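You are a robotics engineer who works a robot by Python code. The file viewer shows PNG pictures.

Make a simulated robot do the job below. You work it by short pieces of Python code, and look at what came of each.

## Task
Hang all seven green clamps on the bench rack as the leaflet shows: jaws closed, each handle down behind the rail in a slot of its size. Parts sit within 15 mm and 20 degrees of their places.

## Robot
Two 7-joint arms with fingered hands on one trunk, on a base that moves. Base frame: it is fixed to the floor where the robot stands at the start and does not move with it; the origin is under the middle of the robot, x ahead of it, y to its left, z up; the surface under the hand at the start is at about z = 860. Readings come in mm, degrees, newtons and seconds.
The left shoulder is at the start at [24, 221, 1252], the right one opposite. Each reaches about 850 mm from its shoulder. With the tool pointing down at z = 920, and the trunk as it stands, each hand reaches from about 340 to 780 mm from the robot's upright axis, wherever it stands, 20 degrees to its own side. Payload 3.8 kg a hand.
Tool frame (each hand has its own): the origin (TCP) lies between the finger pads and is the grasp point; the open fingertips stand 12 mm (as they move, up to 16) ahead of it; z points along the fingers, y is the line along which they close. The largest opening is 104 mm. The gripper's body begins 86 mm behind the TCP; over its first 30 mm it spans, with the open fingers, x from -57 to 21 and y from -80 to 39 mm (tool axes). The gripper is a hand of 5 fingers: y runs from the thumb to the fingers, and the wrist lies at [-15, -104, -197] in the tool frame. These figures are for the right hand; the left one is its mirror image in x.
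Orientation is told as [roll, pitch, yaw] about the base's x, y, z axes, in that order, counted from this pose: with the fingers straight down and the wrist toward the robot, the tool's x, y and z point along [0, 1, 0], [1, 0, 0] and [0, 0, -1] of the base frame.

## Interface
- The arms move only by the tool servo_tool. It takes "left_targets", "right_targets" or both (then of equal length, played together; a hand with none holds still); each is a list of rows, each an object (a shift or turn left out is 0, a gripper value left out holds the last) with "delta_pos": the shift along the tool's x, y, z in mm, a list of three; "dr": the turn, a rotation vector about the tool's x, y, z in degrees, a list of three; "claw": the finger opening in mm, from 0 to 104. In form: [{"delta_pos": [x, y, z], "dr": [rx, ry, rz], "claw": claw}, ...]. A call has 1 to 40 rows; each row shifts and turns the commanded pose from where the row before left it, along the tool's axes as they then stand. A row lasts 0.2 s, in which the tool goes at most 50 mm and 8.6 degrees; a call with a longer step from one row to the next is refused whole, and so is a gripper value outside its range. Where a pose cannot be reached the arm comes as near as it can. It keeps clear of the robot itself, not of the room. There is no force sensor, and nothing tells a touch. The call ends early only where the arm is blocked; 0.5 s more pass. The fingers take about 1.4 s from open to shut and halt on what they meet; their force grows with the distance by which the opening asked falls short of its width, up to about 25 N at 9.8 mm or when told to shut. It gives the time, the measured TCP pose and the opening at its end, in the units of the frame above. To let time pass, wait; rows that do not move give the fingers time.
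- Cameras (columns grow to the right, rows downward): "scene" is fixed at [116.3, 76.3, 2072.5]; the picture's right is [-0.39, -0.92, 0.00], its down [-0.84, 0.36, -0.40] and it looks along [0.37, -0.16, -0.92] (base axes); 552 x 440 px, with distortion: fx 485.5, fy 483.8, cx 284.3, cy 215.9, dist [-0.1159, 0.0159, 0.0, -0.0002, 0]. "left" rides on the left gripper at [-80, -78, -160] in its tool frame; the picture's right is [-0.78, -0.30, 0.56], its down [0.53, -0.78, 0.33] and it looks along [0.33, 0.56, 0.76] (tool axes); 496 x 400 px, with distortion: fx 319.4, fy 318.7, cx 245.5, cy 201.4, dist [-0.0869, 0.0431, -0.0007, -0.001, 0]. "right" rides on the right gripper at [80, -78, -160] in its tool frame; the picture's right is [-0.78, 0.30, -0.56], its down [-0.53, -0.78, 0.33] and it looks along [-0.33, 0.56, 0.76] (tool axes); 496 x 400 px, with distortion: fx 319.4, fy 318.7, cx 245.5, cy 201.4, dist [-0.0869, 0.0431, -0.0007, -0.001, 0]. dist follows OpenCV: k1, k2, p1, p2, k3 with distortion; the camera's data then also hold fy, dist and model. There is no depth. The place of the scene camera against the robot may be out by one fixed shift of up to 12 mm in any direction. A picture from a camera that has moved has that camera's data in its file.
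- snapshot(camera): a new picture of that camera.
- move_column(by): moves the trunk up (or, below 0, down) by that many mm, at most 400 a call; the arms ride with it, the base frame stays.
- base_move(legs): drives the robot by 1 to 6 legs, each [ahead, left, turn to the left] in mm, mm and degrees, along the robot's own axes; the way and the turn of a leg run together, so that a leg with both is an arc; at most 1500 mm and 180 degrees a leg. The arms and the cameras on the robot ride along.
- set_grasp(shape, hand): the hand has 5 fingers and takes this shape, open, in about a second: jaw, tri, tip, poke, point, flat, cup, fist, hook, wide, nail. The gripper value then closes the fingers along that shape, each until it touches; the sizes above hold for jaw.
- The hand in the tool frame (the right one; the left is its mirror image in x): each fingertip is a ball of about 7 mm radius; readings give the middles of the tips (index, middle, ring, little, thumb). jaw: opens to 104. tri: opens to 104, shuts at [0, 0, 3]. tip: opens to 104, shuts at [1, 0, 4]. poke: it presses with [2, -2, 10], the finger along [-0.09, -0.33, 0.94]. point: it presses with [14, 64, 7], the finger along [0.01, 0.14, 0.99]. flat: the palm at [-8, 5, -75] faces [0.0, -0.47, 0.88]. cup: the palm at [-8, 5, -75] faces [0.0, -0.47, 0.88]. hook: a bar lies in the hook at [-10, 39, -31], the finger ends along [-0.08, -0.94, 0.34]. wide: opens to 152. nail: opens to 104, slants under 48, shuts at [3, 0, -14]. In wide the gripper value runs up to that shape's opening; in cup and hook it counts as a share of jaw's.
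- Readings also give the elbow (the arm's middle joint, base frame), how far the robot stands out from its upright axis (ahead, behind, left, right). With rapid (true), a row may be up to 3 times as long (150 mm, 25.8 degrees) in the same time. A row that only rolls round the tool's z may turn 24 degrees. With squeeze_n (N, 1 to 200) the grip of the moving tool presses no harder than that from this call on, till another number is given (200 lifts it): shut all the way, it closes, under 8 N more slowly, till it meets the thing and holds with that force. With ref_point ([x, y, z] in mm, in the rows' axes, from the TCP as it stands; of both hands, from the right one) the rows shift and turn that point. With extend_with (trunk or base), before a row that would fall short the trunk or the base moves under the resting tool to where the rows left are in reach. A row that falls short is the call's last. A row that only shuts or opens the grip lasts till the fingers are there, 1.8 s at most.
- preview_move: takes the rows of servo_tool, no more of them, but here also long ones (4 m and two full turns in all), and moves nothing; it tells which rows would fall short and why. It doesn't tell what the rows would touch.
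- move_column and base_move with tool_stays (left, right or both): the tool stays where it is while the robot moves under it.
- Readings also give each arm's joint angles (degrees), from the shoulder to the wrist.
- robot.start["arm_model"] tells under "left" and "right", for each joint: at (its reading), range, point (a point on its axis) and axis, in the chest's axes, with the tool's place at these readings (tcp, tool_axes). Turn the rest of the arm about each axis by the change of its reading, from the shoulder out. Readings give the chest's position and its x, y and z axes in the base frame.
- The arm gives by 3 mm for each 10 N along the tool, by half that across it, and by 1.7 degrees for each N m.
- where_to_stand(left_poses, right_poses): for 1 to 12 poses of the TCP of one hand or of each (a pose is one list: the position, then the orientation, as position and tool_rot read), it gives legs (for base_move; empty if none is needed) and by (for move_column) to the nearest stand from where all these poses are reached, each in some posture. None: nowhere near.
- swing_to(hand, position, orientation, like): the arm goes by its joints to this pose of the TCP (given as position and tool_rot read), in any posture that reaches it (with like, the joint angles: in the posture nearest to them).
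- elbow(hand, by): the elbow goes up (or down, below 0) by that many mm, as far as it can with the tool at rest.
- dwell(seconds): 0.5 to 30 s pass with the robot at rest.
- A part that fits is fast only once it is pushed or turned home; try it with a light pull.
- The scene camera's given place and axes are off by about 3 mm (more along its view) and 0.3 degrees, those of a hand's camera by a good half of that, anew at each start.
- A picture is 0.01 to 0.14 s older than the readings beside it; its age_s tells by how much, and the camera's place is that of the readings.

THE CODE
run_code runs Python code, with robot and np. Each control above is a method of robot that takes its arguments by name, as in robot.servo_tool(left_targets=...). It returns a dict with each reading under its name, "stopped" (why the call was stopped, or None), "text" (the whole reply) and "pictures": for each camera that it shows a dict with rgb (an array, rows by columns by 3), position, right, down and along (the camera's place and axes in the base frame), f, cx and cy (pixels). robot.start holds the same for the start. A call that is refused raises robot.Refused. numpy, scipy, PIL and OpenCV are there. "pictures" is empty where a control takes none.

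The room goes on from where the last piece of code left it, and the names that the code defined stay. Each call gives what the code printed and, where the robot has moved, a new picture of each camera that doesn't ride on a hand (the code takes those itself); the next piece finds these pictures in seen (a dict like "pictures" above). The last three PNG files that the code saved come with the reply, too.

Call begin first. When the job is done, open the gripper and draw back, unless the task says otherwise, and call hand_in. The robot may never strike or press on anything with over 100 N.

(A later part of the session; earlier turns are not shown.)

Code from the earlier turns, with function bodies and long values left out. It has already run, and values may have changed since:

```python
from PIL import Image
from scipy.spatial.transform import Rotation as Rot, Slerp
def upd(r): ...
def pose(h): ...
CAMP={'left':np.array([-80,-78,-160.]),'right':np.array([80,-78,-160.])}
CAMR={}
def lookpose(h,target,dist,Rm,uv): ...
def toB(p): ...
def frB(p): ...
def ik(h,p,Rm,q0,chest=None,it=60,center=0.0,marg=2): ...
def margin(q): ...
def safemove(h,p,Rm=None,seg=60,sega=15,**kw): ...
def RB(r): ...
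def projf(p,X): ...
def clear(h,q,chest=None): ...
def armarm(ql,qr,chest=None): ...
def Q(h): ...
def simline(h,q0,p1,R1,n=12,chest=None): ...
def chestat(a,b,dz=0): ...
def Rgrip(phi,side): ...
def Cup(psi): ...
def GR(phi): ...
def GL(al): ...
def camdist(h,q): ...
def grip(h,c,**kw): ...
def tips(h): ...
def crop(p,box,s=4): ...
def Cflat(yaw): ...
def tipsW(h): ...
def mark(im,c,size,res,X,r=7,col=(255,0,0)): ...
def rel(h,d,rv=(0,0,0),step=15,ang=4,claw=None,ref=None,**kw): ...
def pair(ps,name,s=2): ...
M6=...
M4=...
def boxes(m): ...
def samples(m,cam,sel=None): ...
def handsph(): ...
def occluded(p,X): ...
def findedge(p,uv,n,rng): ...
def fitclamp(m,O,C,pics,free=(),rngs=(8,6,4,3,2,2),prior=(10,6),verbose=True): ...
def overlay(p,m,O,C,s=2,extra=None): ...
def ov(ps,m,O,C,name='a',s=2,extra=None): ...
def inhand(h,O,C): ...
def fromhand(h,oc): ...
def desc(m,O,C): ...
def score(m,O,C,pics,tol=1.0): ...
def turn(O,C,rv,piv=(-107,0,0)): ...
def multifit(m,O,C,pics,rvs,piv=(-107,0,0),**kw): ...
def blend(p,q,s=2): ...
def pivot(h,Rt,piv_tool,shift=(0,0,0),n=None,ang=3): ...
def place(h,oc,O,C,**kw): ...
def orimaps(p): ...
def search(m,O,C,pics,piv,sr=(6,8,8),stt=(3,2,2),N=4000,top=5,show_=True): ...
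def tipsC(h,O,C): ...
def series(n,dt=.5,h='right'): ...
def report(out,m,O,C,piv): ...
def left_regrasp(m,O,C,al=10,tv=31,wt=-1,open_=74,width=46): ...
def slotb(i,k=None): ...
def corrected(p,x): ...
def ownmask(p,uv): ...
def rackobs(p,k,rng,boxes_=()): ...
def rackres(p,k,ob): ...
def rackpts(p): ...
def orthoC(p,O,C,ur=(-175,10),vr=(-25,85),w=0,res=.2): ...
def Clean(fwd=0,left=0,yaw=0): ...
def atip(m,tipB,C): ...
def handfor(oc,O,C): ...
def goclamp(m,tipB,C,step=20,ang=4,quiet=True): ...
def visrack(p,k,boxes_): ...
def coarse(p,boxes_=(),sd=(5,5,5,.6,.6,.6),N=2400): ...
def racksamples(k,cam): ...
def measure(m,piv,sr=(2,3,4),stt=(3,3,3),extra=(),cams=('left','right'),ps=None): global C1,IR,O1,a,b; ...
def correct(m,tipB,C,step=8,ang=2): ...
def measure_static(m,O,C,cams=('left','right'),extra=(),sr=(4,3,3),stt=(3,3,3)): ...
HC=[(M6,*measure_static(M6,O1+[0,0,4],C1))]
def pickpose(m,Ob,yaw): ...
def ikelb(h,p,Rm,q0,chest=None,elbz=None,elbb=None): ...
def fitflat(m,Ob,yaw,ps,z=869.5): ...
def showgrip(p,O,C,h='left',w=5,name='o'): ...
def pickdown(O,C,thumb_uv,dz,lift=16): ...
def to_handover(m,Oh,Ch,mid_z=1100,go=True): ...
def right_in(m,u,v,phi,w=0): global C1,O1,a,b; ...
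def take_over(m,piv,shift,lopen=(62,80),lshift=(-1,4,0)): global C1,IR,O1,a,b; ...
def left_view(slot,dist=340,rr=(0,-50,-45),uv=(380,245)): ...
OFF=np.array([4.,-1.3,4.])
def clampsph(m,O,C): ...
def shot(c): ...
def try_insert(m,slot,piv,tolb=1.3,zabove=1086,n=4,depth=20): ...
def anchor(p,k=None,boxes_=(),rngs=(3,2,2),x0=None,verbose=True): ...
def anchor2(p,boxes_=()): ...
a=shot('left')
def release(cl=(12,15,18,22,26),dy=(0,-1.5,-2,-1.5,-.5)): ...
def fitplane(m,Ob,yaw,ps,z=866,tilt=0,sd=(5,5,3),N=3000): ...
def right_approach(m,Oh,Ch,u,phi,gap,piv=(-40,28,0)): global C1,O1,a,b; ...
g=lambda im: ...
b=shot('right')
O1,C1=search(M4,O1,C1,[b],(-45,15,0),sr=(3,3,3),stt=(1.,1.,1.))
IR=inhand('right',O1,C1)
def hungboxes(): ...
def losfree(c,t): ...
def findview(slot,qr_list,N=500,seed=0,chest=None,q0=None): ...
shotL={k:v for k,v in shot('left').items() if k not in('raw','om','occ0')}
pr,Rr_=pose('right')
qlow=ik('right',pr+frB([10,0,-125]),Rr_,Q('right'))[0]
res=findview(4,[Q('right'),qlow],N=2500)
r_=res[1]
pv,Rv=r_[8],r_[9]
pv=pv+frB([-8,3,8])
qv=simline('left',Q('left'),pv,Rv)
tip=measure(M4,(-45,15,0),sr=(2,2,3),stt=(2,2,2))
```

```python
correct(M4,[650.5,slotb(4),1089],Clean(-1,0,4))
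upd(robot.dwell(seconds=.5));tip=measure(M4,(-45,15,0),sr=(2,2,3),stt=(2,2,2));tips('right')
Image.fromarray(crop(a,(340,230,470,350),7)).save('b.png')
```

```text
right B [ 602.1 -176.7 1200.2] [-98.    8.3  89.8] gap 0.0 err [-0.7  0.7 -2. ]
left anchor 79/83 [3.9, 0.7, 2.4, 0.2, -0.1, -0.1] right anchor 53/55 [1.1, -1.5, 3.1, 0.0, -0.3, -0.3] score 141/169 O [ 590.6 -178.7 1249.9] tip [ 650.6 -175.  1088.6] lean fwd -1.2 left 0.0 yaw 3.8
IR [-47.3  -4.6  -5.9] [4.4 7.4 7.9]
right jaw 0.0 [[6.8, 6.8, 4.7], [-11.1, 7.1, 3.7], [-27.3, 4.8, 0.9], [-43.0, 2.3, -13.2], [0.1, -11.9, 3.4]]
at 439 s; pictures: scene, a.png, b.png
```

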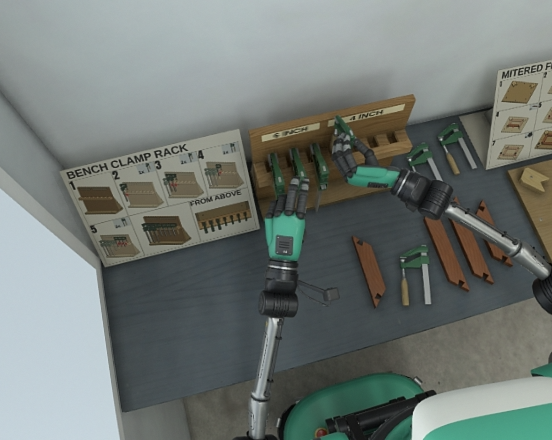

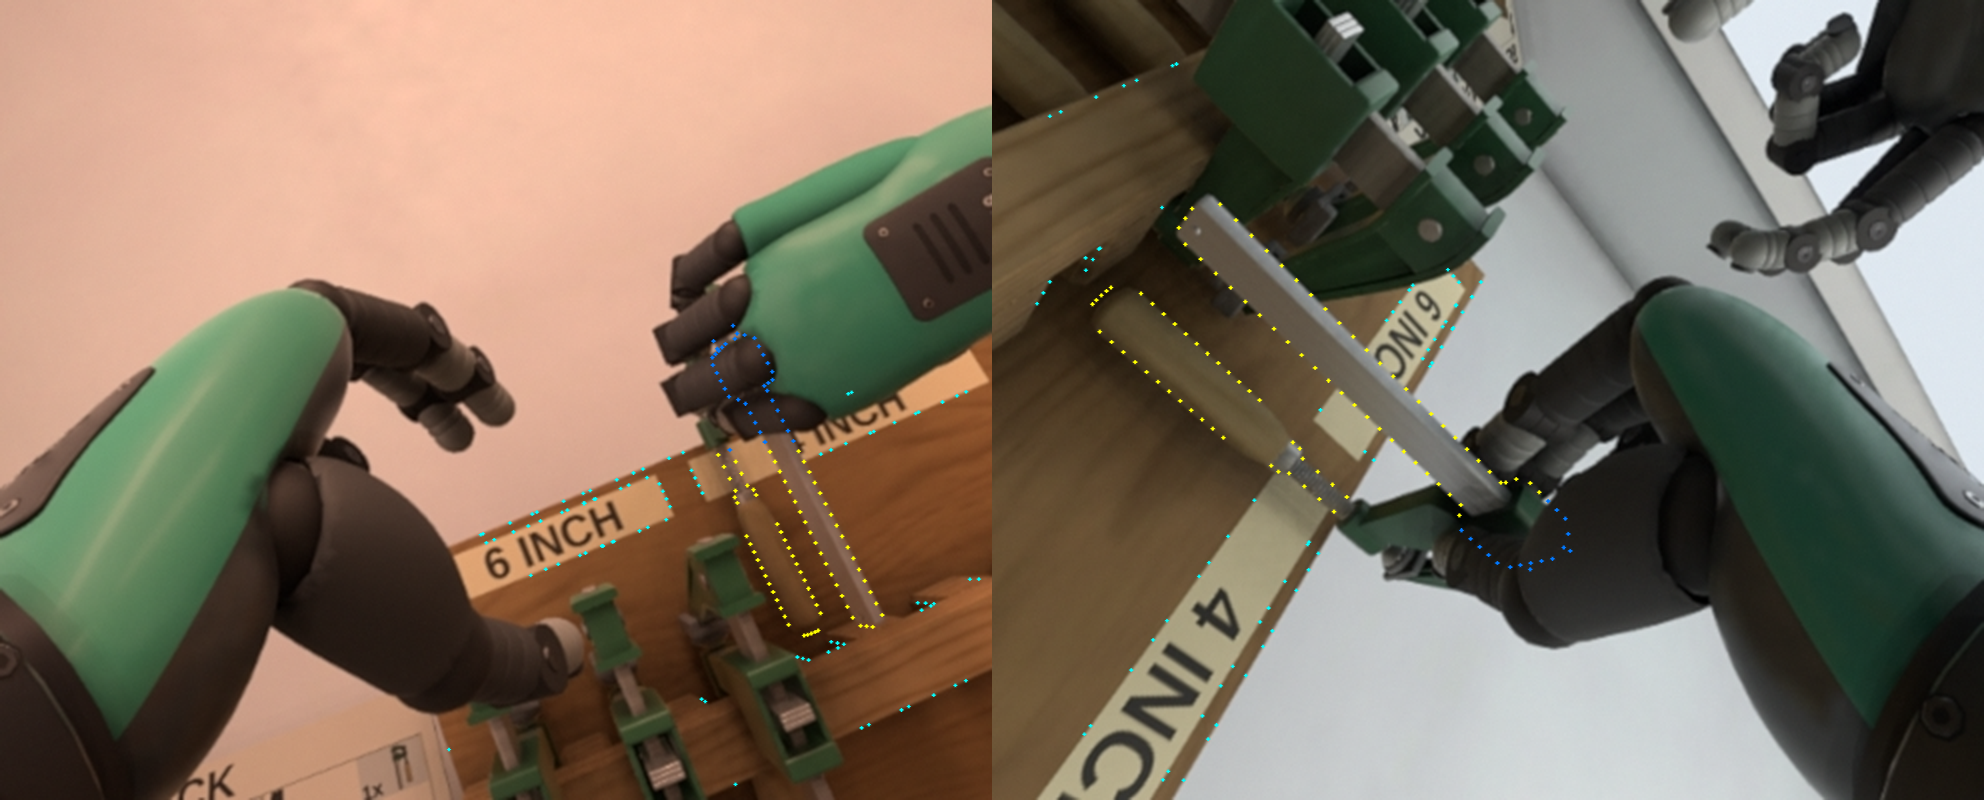

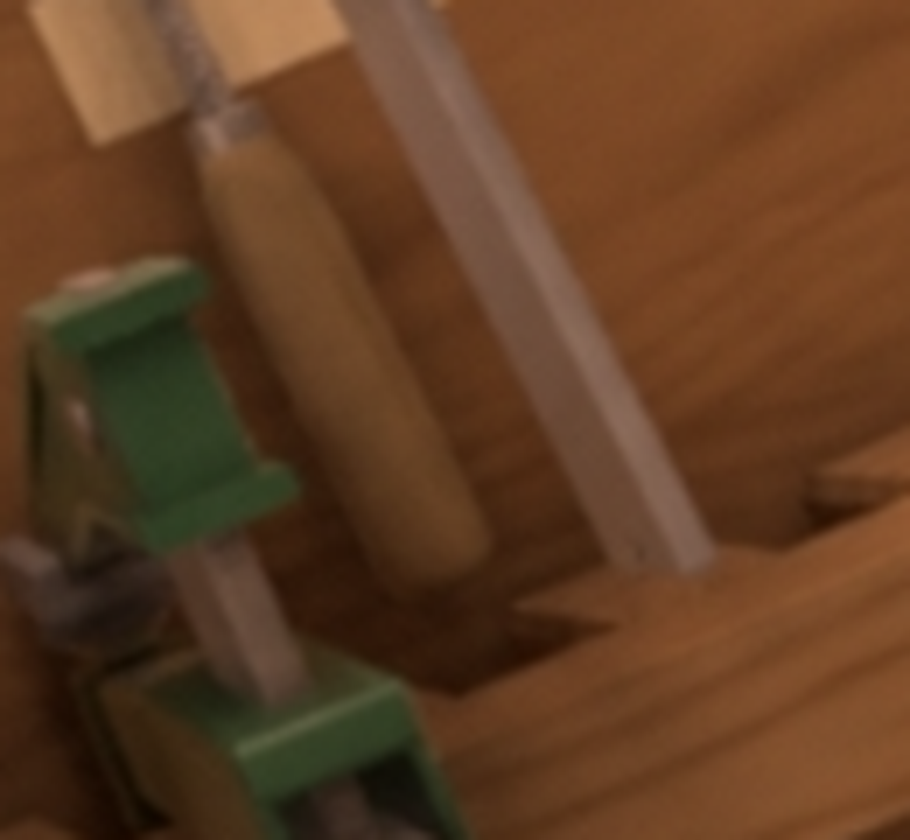

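```python
def try_insert(m,slot,piv,tolb=1.3,zabove=1086,n=4,depth=20,at=651.7):
    tip=toB(O1+C1@np.array([-m['Lh'],m['vh'],0]))
    for i in range(n):
        rel('right',[at-tip[0],slotb(slot)-tip[1],zabove-tip[2]],step=4)
        tip=measure(m,piv,sr=(2,3,3),stt=(1.5,1.5,1.5))
        if abs(tip[1]-slotb(slot))<tolb and abs(tip[0]-at)<3.5:
            rel('right',[at-tip[0],slotb(slot)-tip[1],-depth],step=3)
            tip=measure(m,piv,sr=(3,3,4),stt=(2,2,2));tips('right');return True
    return False
ok=try_insert(M4,4,(-45,15,0),tolb=1.0,zabove=1082,depth=14,at=651);print(ok)
Image.fromarray(crop(a,(340,230,470,350),7)).save('b.png')
```

```text
right B [ 601.2 -176.2 1193.3] [-98.1   8.3  89.8] gap 0.0 err [-1.3  1.4 -0.2]
left anchor 67/74 [4.3, 0.7, 2.4, 0.2, -0.1, -0.1] right anchor 54/54 [2.4, -0.1, 4.4, 0.0, -0.4, -0.3] score 144/165 O [ 589.9 -179.2 1244.3] tip [ 649.4 -175.6 1082.8] lean fwd -1.0 left 0.1 yaw 4.0
IR [-46.6  -7.   -6.9] [4.2 7.8 7.8]
right B [ 603.1 -176.7 1181. ] [-98.1   8.3  89.8] gap 0.0 err [ 0.3 -0.1  1.7]
left anchor 68/72 [4.0, 0.8, 2.4, 0.2, -0.1, -0.1] right anchor 52/53 [1.8, -0.5, 5.4, -0.1, -0.5, -0.2] score 138/167 O [ 592.9 -178.7 1230. ] tip [ 651.1 -176.2 1068. ] lean fwd -0.5 left 0.5 yaw 3.7
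IR [-43.4  -5.7  -5.2] [4.5 8.4 7.6]
right jaw 0.0 [[6.8, 6.8, 4.7], [-11.1, 7.1, 3.7], [-27.3, 4.8, 0.9], [-41.4, 2.7, -12.5], [0.1, -11.9, 3.4]]
True
at 441 s; pictures: scene, a.png, b.png
```

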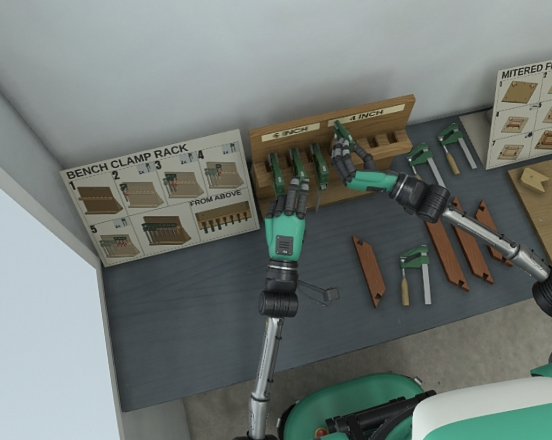

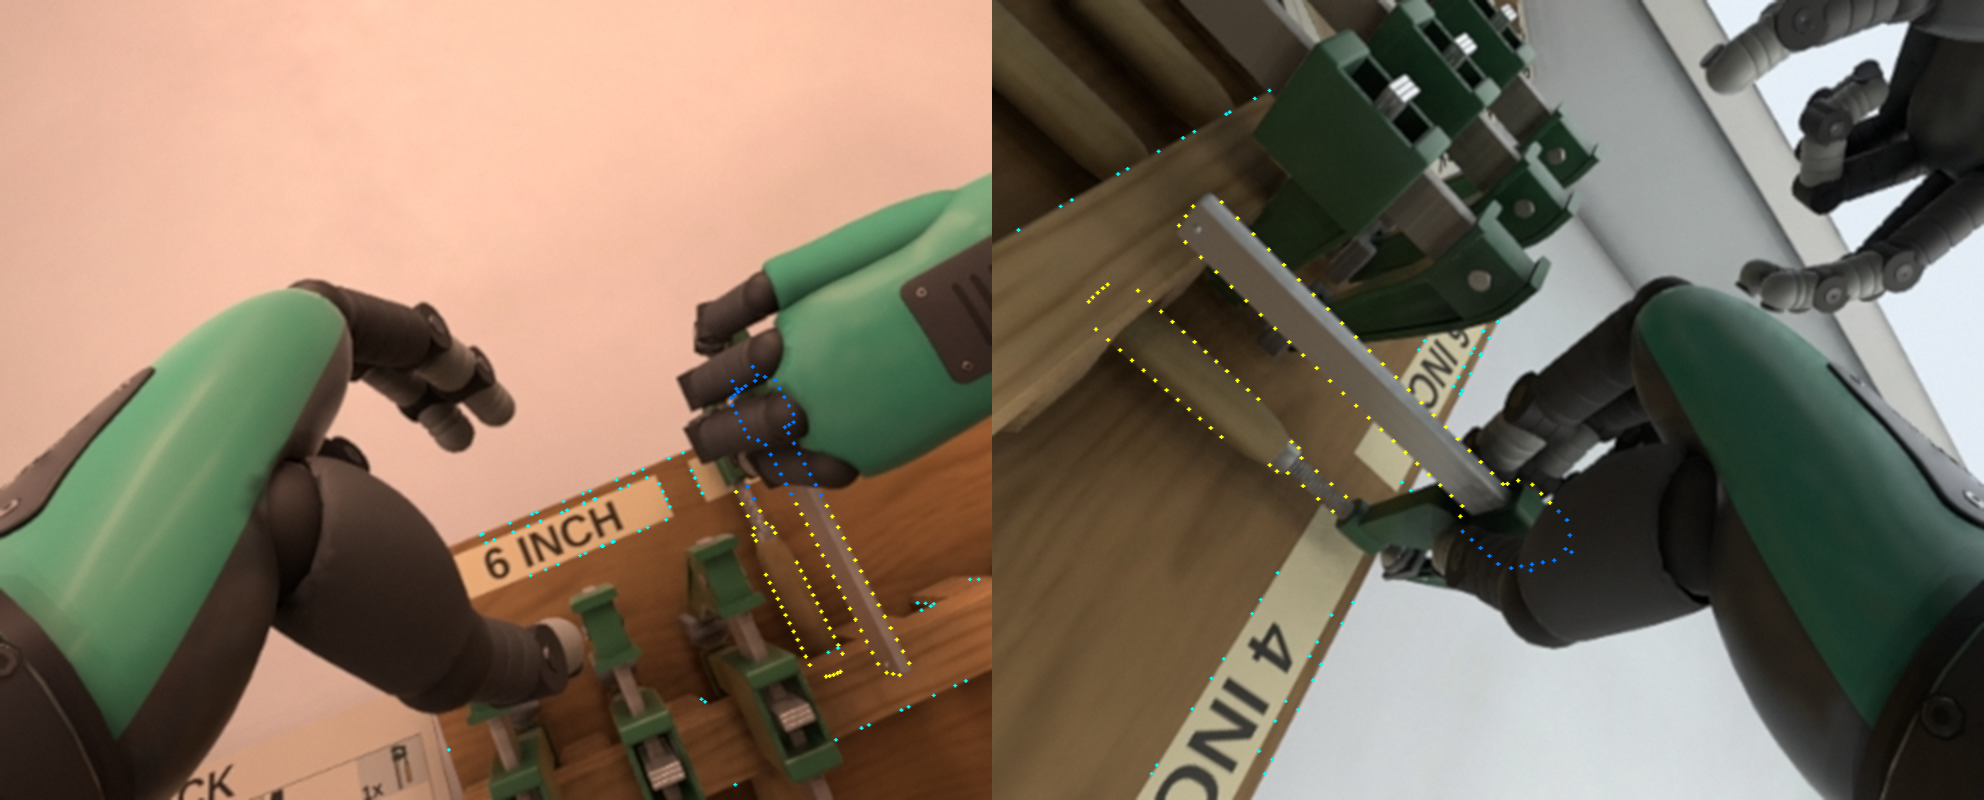

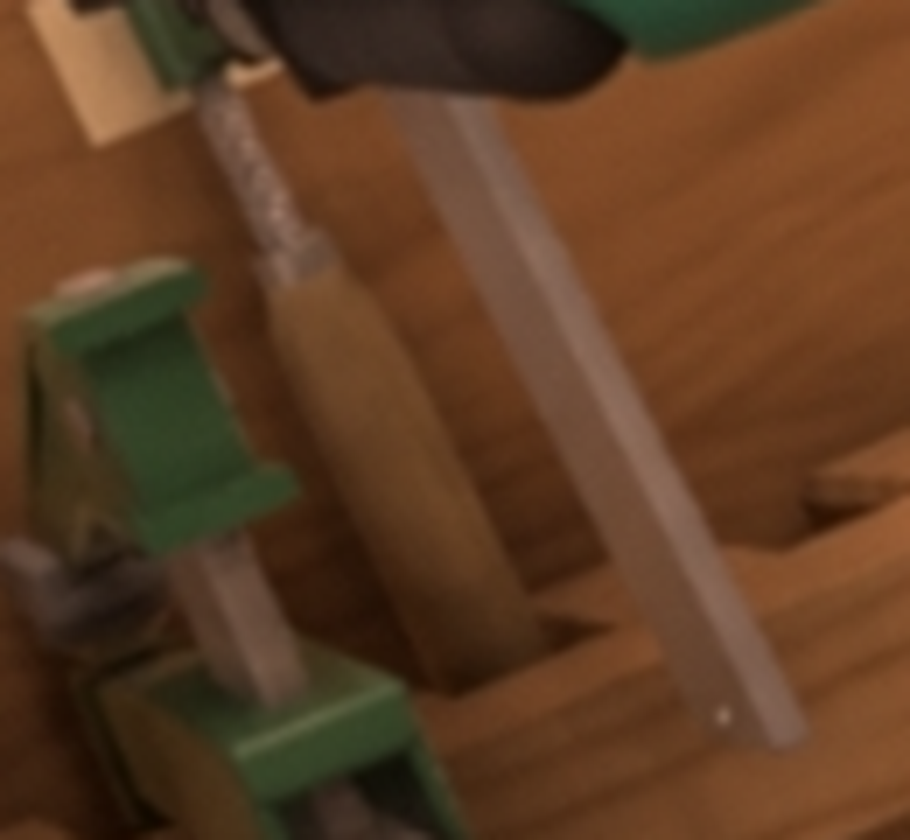

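```python
rel('right',[0.3,0,-42],step=8);tip=measure(M4,(-45,15,0),sr=(2,2,3),stt=(2,2,2));tips('right');i1=crop(a,(320,210,496,400),4)
if abs(toB(O1)[2]-1188)<5:
    rel('right',[0.3,0,-35],step=7);tip=measure(M4,(-45,15,0),sr=(2,2,3),stt=(2,2,2));tips('right')
    Image.fromarray(np.hstack([i1,crop(a,(320,210,496,400),4)])).save('b.png')
```

```text
right B [ 605.1 -176.8 1137.1] [-98.1   8.4  89.8] gap 0.1 err [ 1.7 -0.1 -1.9]
left anchor 69/70 [3.9, 0.9, 2.4, 0.2, -0.1, -0.1] right anchor 28/31 [2.7, -0.5, 5.6, 0.1, -0.4, -0.2] score 112/158 O [ 592.7 -179.  1188.9] tip [ 650.9 -174.8 1027. ] lean fwd -0.5 left -0.1 yaw 3.9
IR [-46.6  -5.6  -8.2] [4.4 8.2 8.2]
right jaw 0.1 [[6.6, 7.6, 4.5], [-11.1, 7.1, 3.7], [-27.3, 4.8, 0.9], [-41.4, 2.7, -12.5], [0.1, -11.9, 3.4]]
right B [ 605.2 -176.7 1103.9] [-98.    8.3  89.8] gap 0.1 err [-0.2  0.1  1.8]
left anchor 114/114 [4.1, 0.8, 2.4, 0.2, -0.1, -0.1] right anchor 32/34 [1.8, -0.5, 5.1, -0.1, -0.4, -0.3] score 95/122 O [ 591.6 -183.8 1153.2] tip [ 652.9 -173.4  992.7] lean fwd -1.6 left -2.5 yaw 3.2
IR [-44.3 -10.4  -9.8] [ 5.2  6.8 10.5]
right jaw 0.1 [[6.6, 7.6, 4.5], [-11.1, 7.1, 3.7], [-27.3, 4.8, 0.9], [-43.1, 3.5, -11.6], [0.1, -11.9, 3.4]]
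at 444 s; pictures: scene, a.png, b.png
```

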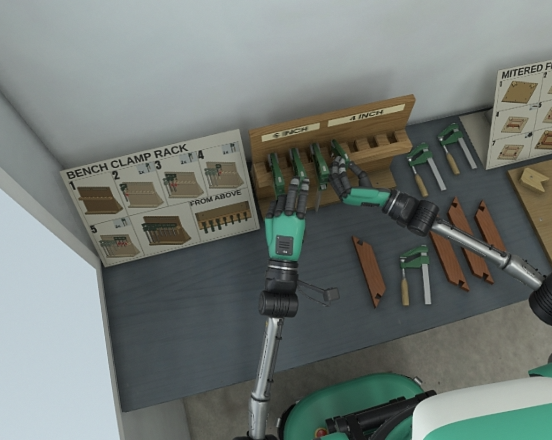

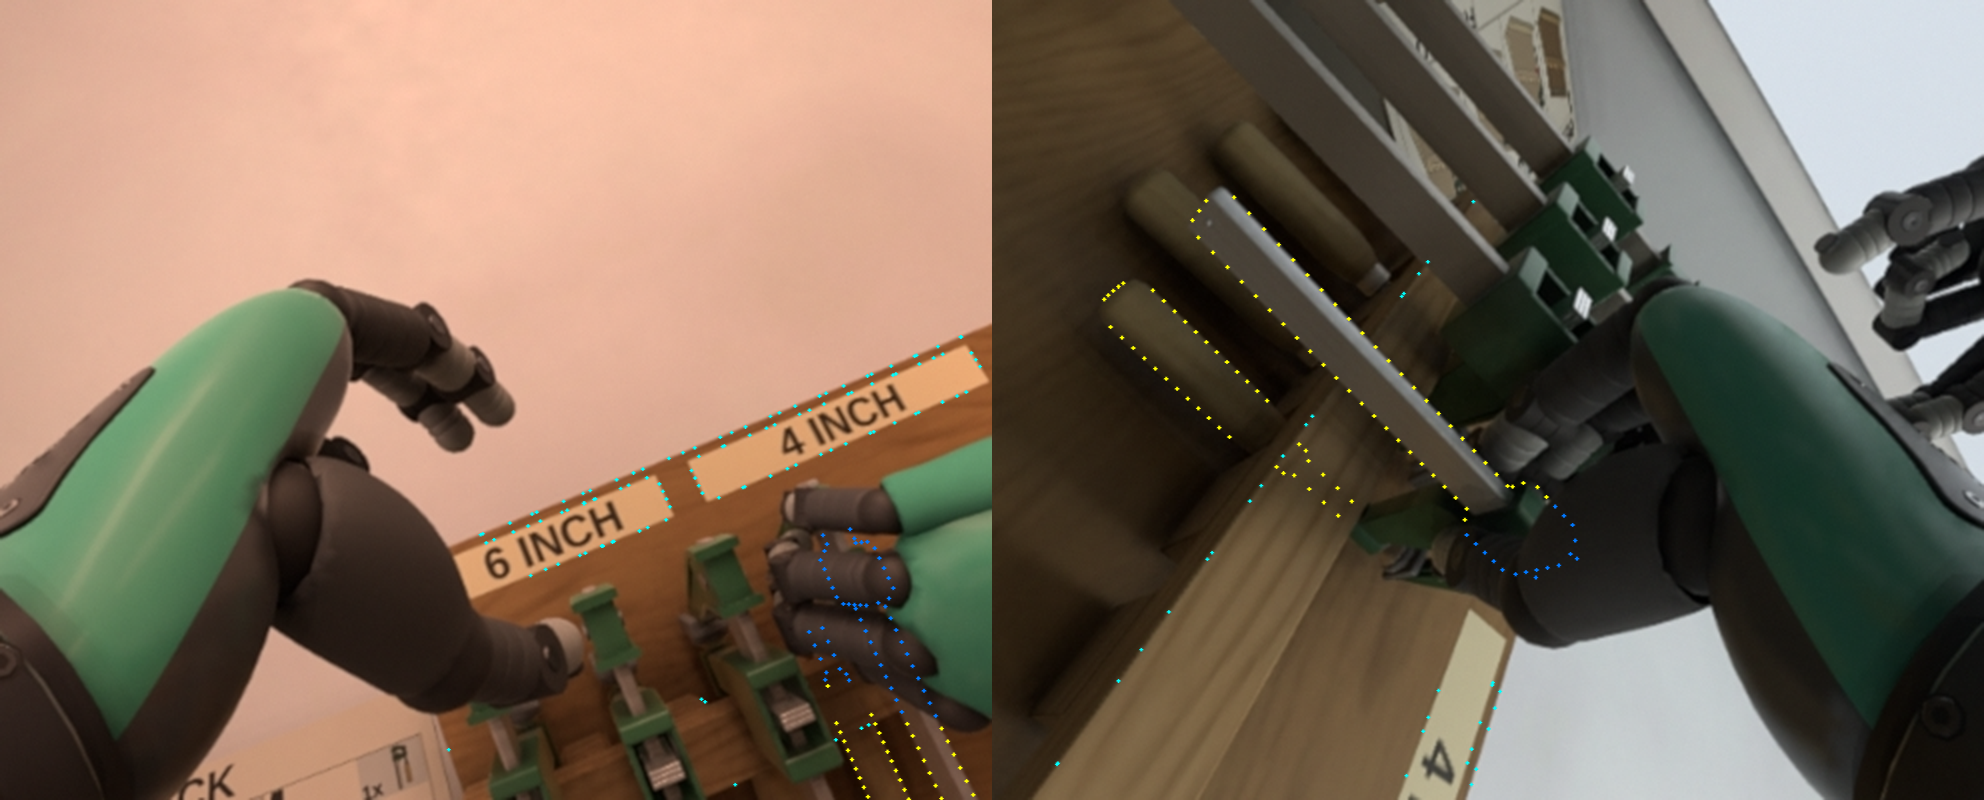

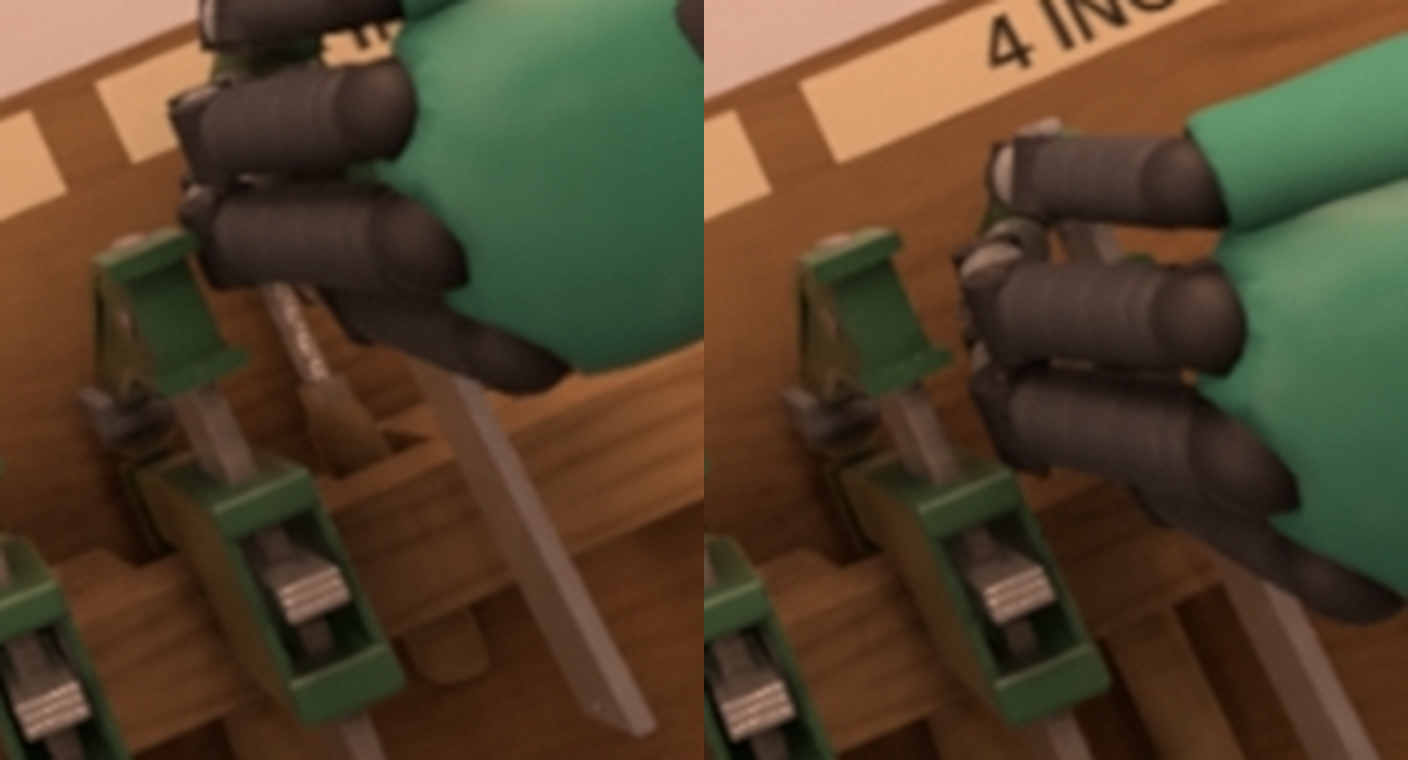

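```python
rel('right',[0.5,0,-8],[-1.5,0,0],ref=O1+C1@np.array([-60,30,0])-frB(OFF),step=4,ang=1)
tip=measure(M4,(-45,15,0),sr=(2,2,3),stt=(2,2,2));tips('right')
rel('right',[0,0,-4],step=2)
tip=measure(M4,(-45,15,0),sr=(2,2,3),stt=(2,2,2));tips('right')
Image.fromarray(g(crop(b,(130,200,270,320),7))).save('b.png')
```

```text
right B [ 604.6 -177.7 1094.8] [-97.8   9.9  89.9] gap 0.1 err [-1.2 -1.4 -1.1]
left anchor 114/114 [4.0, 0.7, 2.4, 0.2, -0.1, -0.1] right anchor 30/30 [2.6, -0.5, 5.4, 0.0, -0.3, -0.3] score 95/117 O [ 590.9 -181.4 1146. ] tip [ 651.5 -175.5  985. ] lean fwd -1.4 left -0.8 yaw 3.6
IR [-46.4  -8.1 -10.2] [ 4.9  6.9 10.3]
right jaw 0.1 [[6.6, 7.6, 4.5], [-11.1, 7.1, 3.7], [-27.3, 4.8, 0.9], [-43.1, 3.5, -11.6], [0.1, -11.9, 3.4]]
right B [ 604.  -177.7 1089.2] [-97.9   9.9  90. ] gap 0.0 err [-0.6  0.  -1.6]
left anchor 113/113 [4.0, 0.8, 2.3, 0.2, -0.1, -0.1] right anchor 29/30 [3.1, -0.5, 6.5, 0.0, -0.2, -0.3] score 89/113 O [ 591.3 -182.  1140.4] tip [ 652.6 -175.9  979.7] lean fwd -1.6 left -1.2 yaw 2.8
IR [-45.3  -8.4 -10. ] [ 5.8  6.8 10.5]
right jaw 0.0 [[6.6, 7.6, 4.5], [-11.7, 7.1, 3.9], [-27.3, 4.8, 0.9], [-43.1, 3.5, -11.6], [0.1, -11.9, 3.4]]
at 446 s; pictures: scene, a.png, b.png
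```

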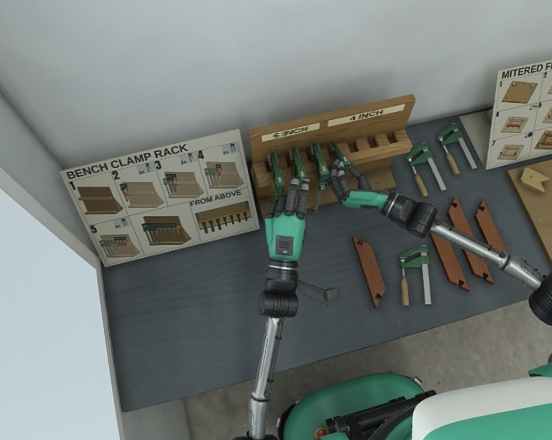

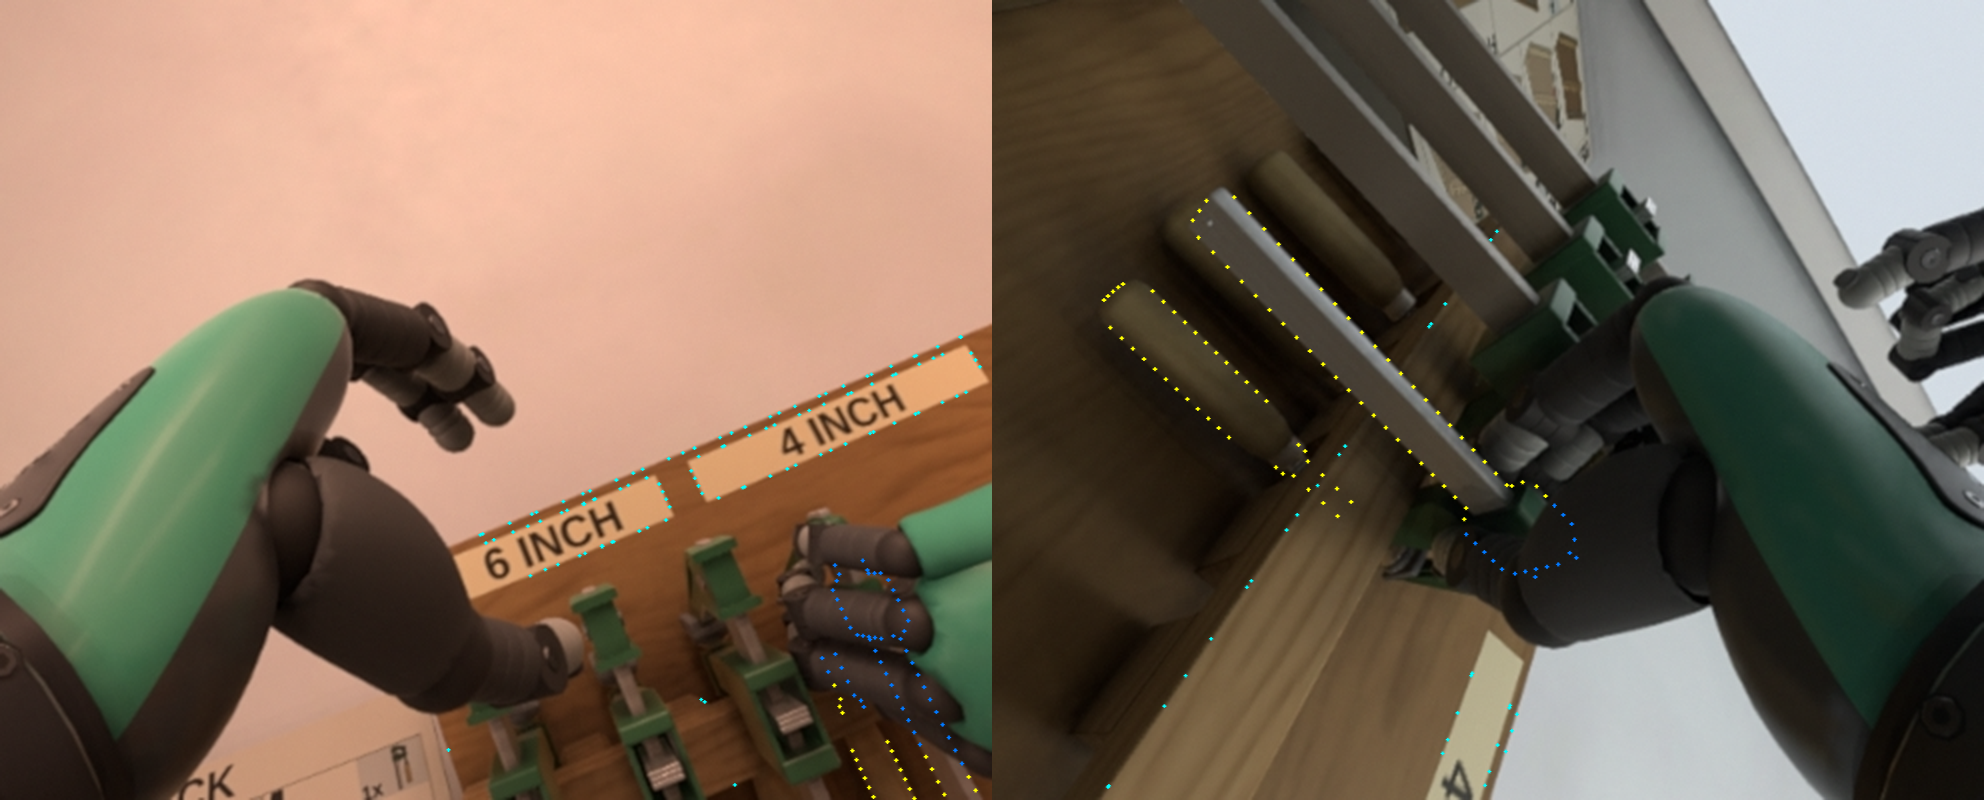

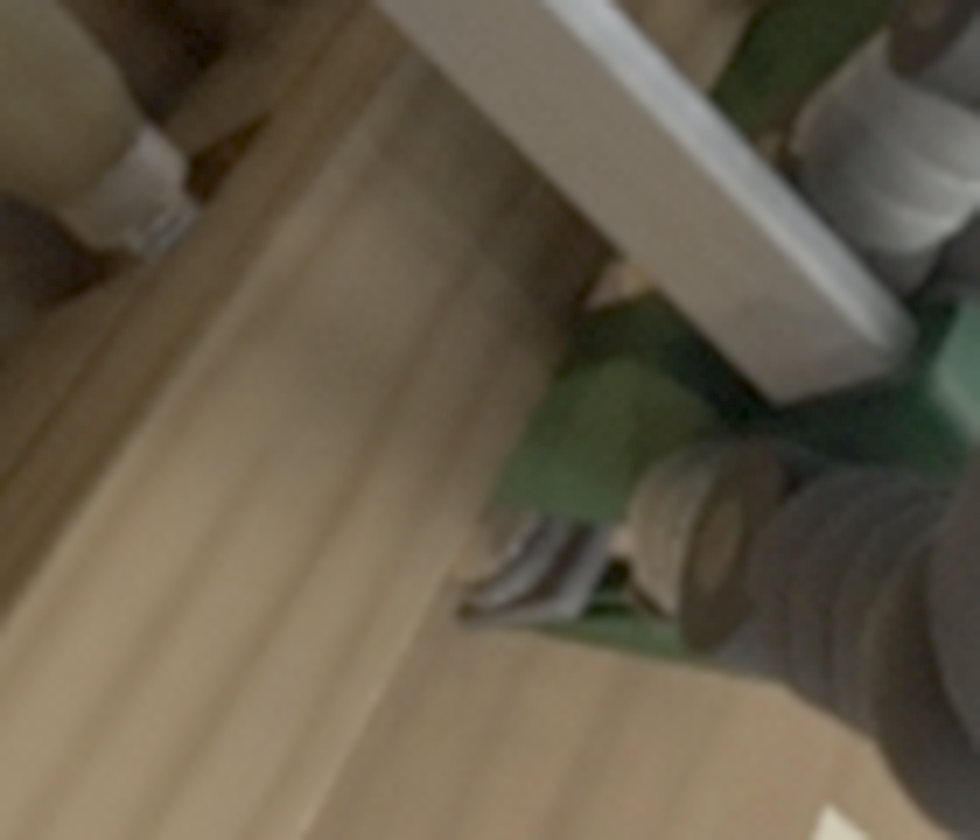

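```python
rel('right',[4,0.5,-0.5],step=2);rel('right',[0,0,-1.5],step=2)
tip=measure(M4,(-45,15,0),sr=(2,2,3),stt=(2,2,2));tips('right')
release(cl=(4,8,12,16,20),dy=(0,-1.2,-1.6,-1.2,-.5))
rel('right',[-26,-3,0],step=6)
Os,Cs=measure_static(M4,frB([595,slotb(4)-3,1139]),Clean(-2.5,0,3))
```

```text
right B [ 607.6 -176.9 1088.9] [-97.8   9.9  89.8] gap 0.0 err [-0.4  0.3  0.2]
right B [ 607.9 -176.5 1088.6] [-97.9  10.   89.8] gap 0.0 err [0.4 0.4 1.2]
left anchor 115/115 [4.6, 0.8, 2.7, 0.2, -0.1, -0.1] right anchor 27/27 [2.8, -0.5, 4.9, -0.0, -0.2, -0.3] score 89/106 O [ 594.6 -180.8 1140.8] tip [ 655.7 -175.   979.9] lean fwd -1.6 left -0.8 yaw 3.6
IR [-47.7  -9.  -10. ] [ 4.9  6.8 10.3]
right jaw 0.0 [[6.6, 7.6, 4.5], [-11.7, 7.1, 3.9], [-27.3, 4.8, 0.9], [-43.1, 3.5, -11.6], [0.1, -11.9, 3.4]]
right jaw 20.3 [[5.0, 16.6, 3.2], [-11.2, 17.1, 3.9], [-27.1, 17.3, -0.7], [-42.8, 19.5, -11.9], [-0.4, -18.0, 2.4]]
right B [ 581.4 -184.3 1088.5] [-97.8  10.   89.8] gap 20.3 err [-1.1 -0.2 -0.3]
left anchor 118/118 [4.4, 0.6, 2.8, 0.2, -0.1, -0.0] right anchor 42/44 [1.9, 0.4, 6.4, 0.0, -0.3, -0.2] score 91/124 O [ 592.7 -182.  1140.1] tip [ 655.9 -172.4  980.3] lean fwd -2.3 left -2.0 yaw 4.2
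at 451 s; pictures: scene, a.png
```

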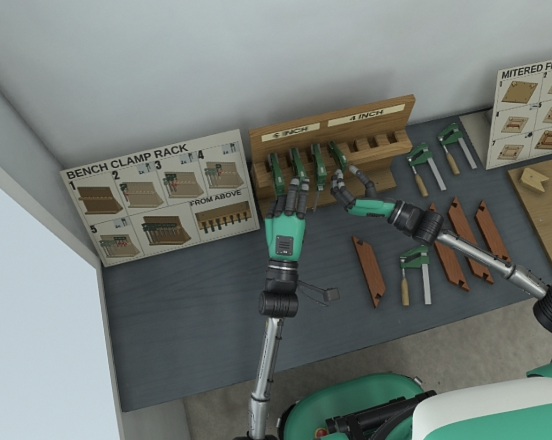

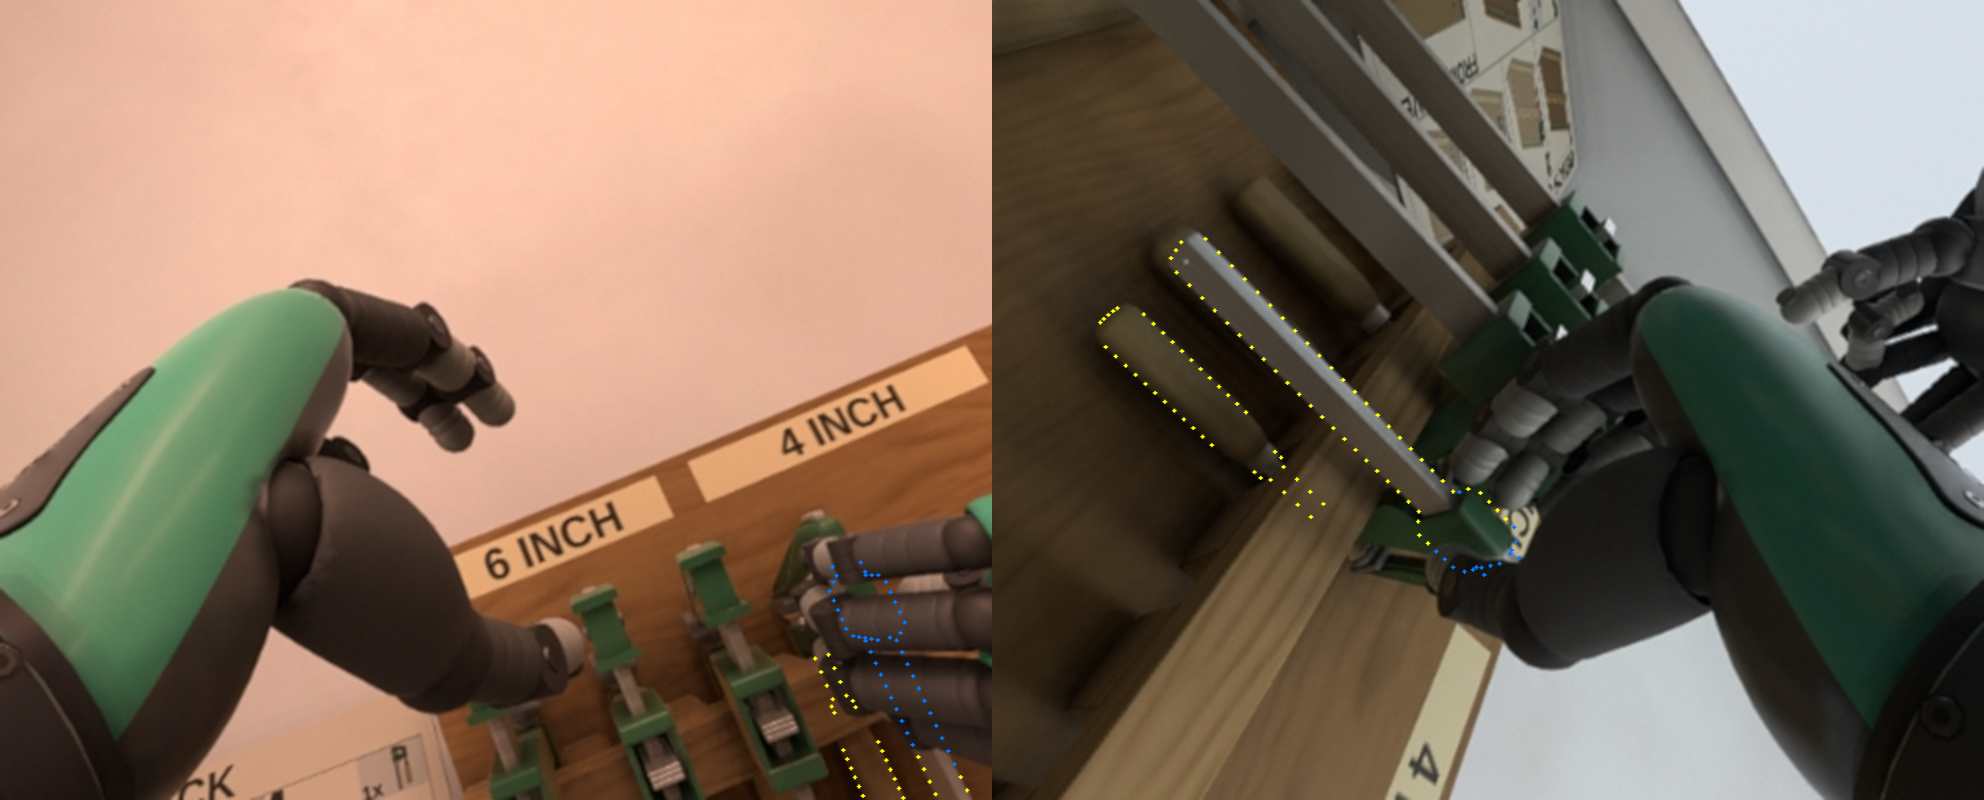

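```python
print(((tipsW('right')+frB([2.5,0,5.5])-Os)@Cs).round(1).tolist())
rel('right',[-2,0,0],claw=16);rel('right',[0,9,0],step=2);rel('right',[0,-3,0],claw=20)
rel('right',[-30,-4,0],step=8);rel('right',[-60,-50,10])
Os,Cs=measure_static(M4,frB([594,slotb(4),1140]),Clean(-2.3,0,0));im4=np.array(Image.open('a.png'))
O3,C3=measure_static(M6,frB([579,slotb(3)+5,1151]),Clean(-2.3,0,-4));Image.fromarray(im4).save('b.png')
```

```text
[[-53.6, -8.4, 12.5], [-37.8, -9.5, 16.2], [-22.7, -15.7, 19.0], [-8.9, -28.6, 23.2], [-41.4, -7.3, -20.3]]
right B [ 580.4 -183.7 1088.4] [-97.8   9.9  89.8] gap 17.0 err [ 1.   0.7 -0.1]
right B [ 580.9 -174.4 1090.3] [-98.    9.8  89.9] gap 14.9 err [0.5 0.3 1.9]
right B [ 580.5 -177.9 1090.3] [-97.9   9.9  89.8] gap 18.4 err [-0.4 -0.5  0. ]
right B [ 551.2 -182.  1090.1] [-97.8   9.9  89.9] gap 18.2 err [ 0.8 -0.2 -0.2]
right B [ 489.  -230.9 1101. ] [-97.8   9.8  89.9] gap 18.2 err [-2.2  1.1  0.9]
left anchor 124/128 [4.3, 0.6, 2.8, 0.2, -0.1, -0.0] right anchor 62/66 [3.4, 0.8, 6.2, 0.2, -0.2, -0.2] score 134/183 O [ 597.6 -175.6 1140.4] tip [ 653.2 -175.8  977.5] lean fwd 0.4 left 0.2 yaw 0.5
left anchor 124/134 [4.4, 0.9, 2.4, 0.2, -0.2, -0.1] right anchor 82/86 [3.3, 1.1, 6.2, 0.2, -0.2, -0.2] score 48/57 O [ 574.5 -123.  1150.6] tip [ 663.6 -127.7  969.5] lean fwd -5.4 left -1.5 yaw -7.6
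at 457 s; pictures: scene, a.png, b.png
```

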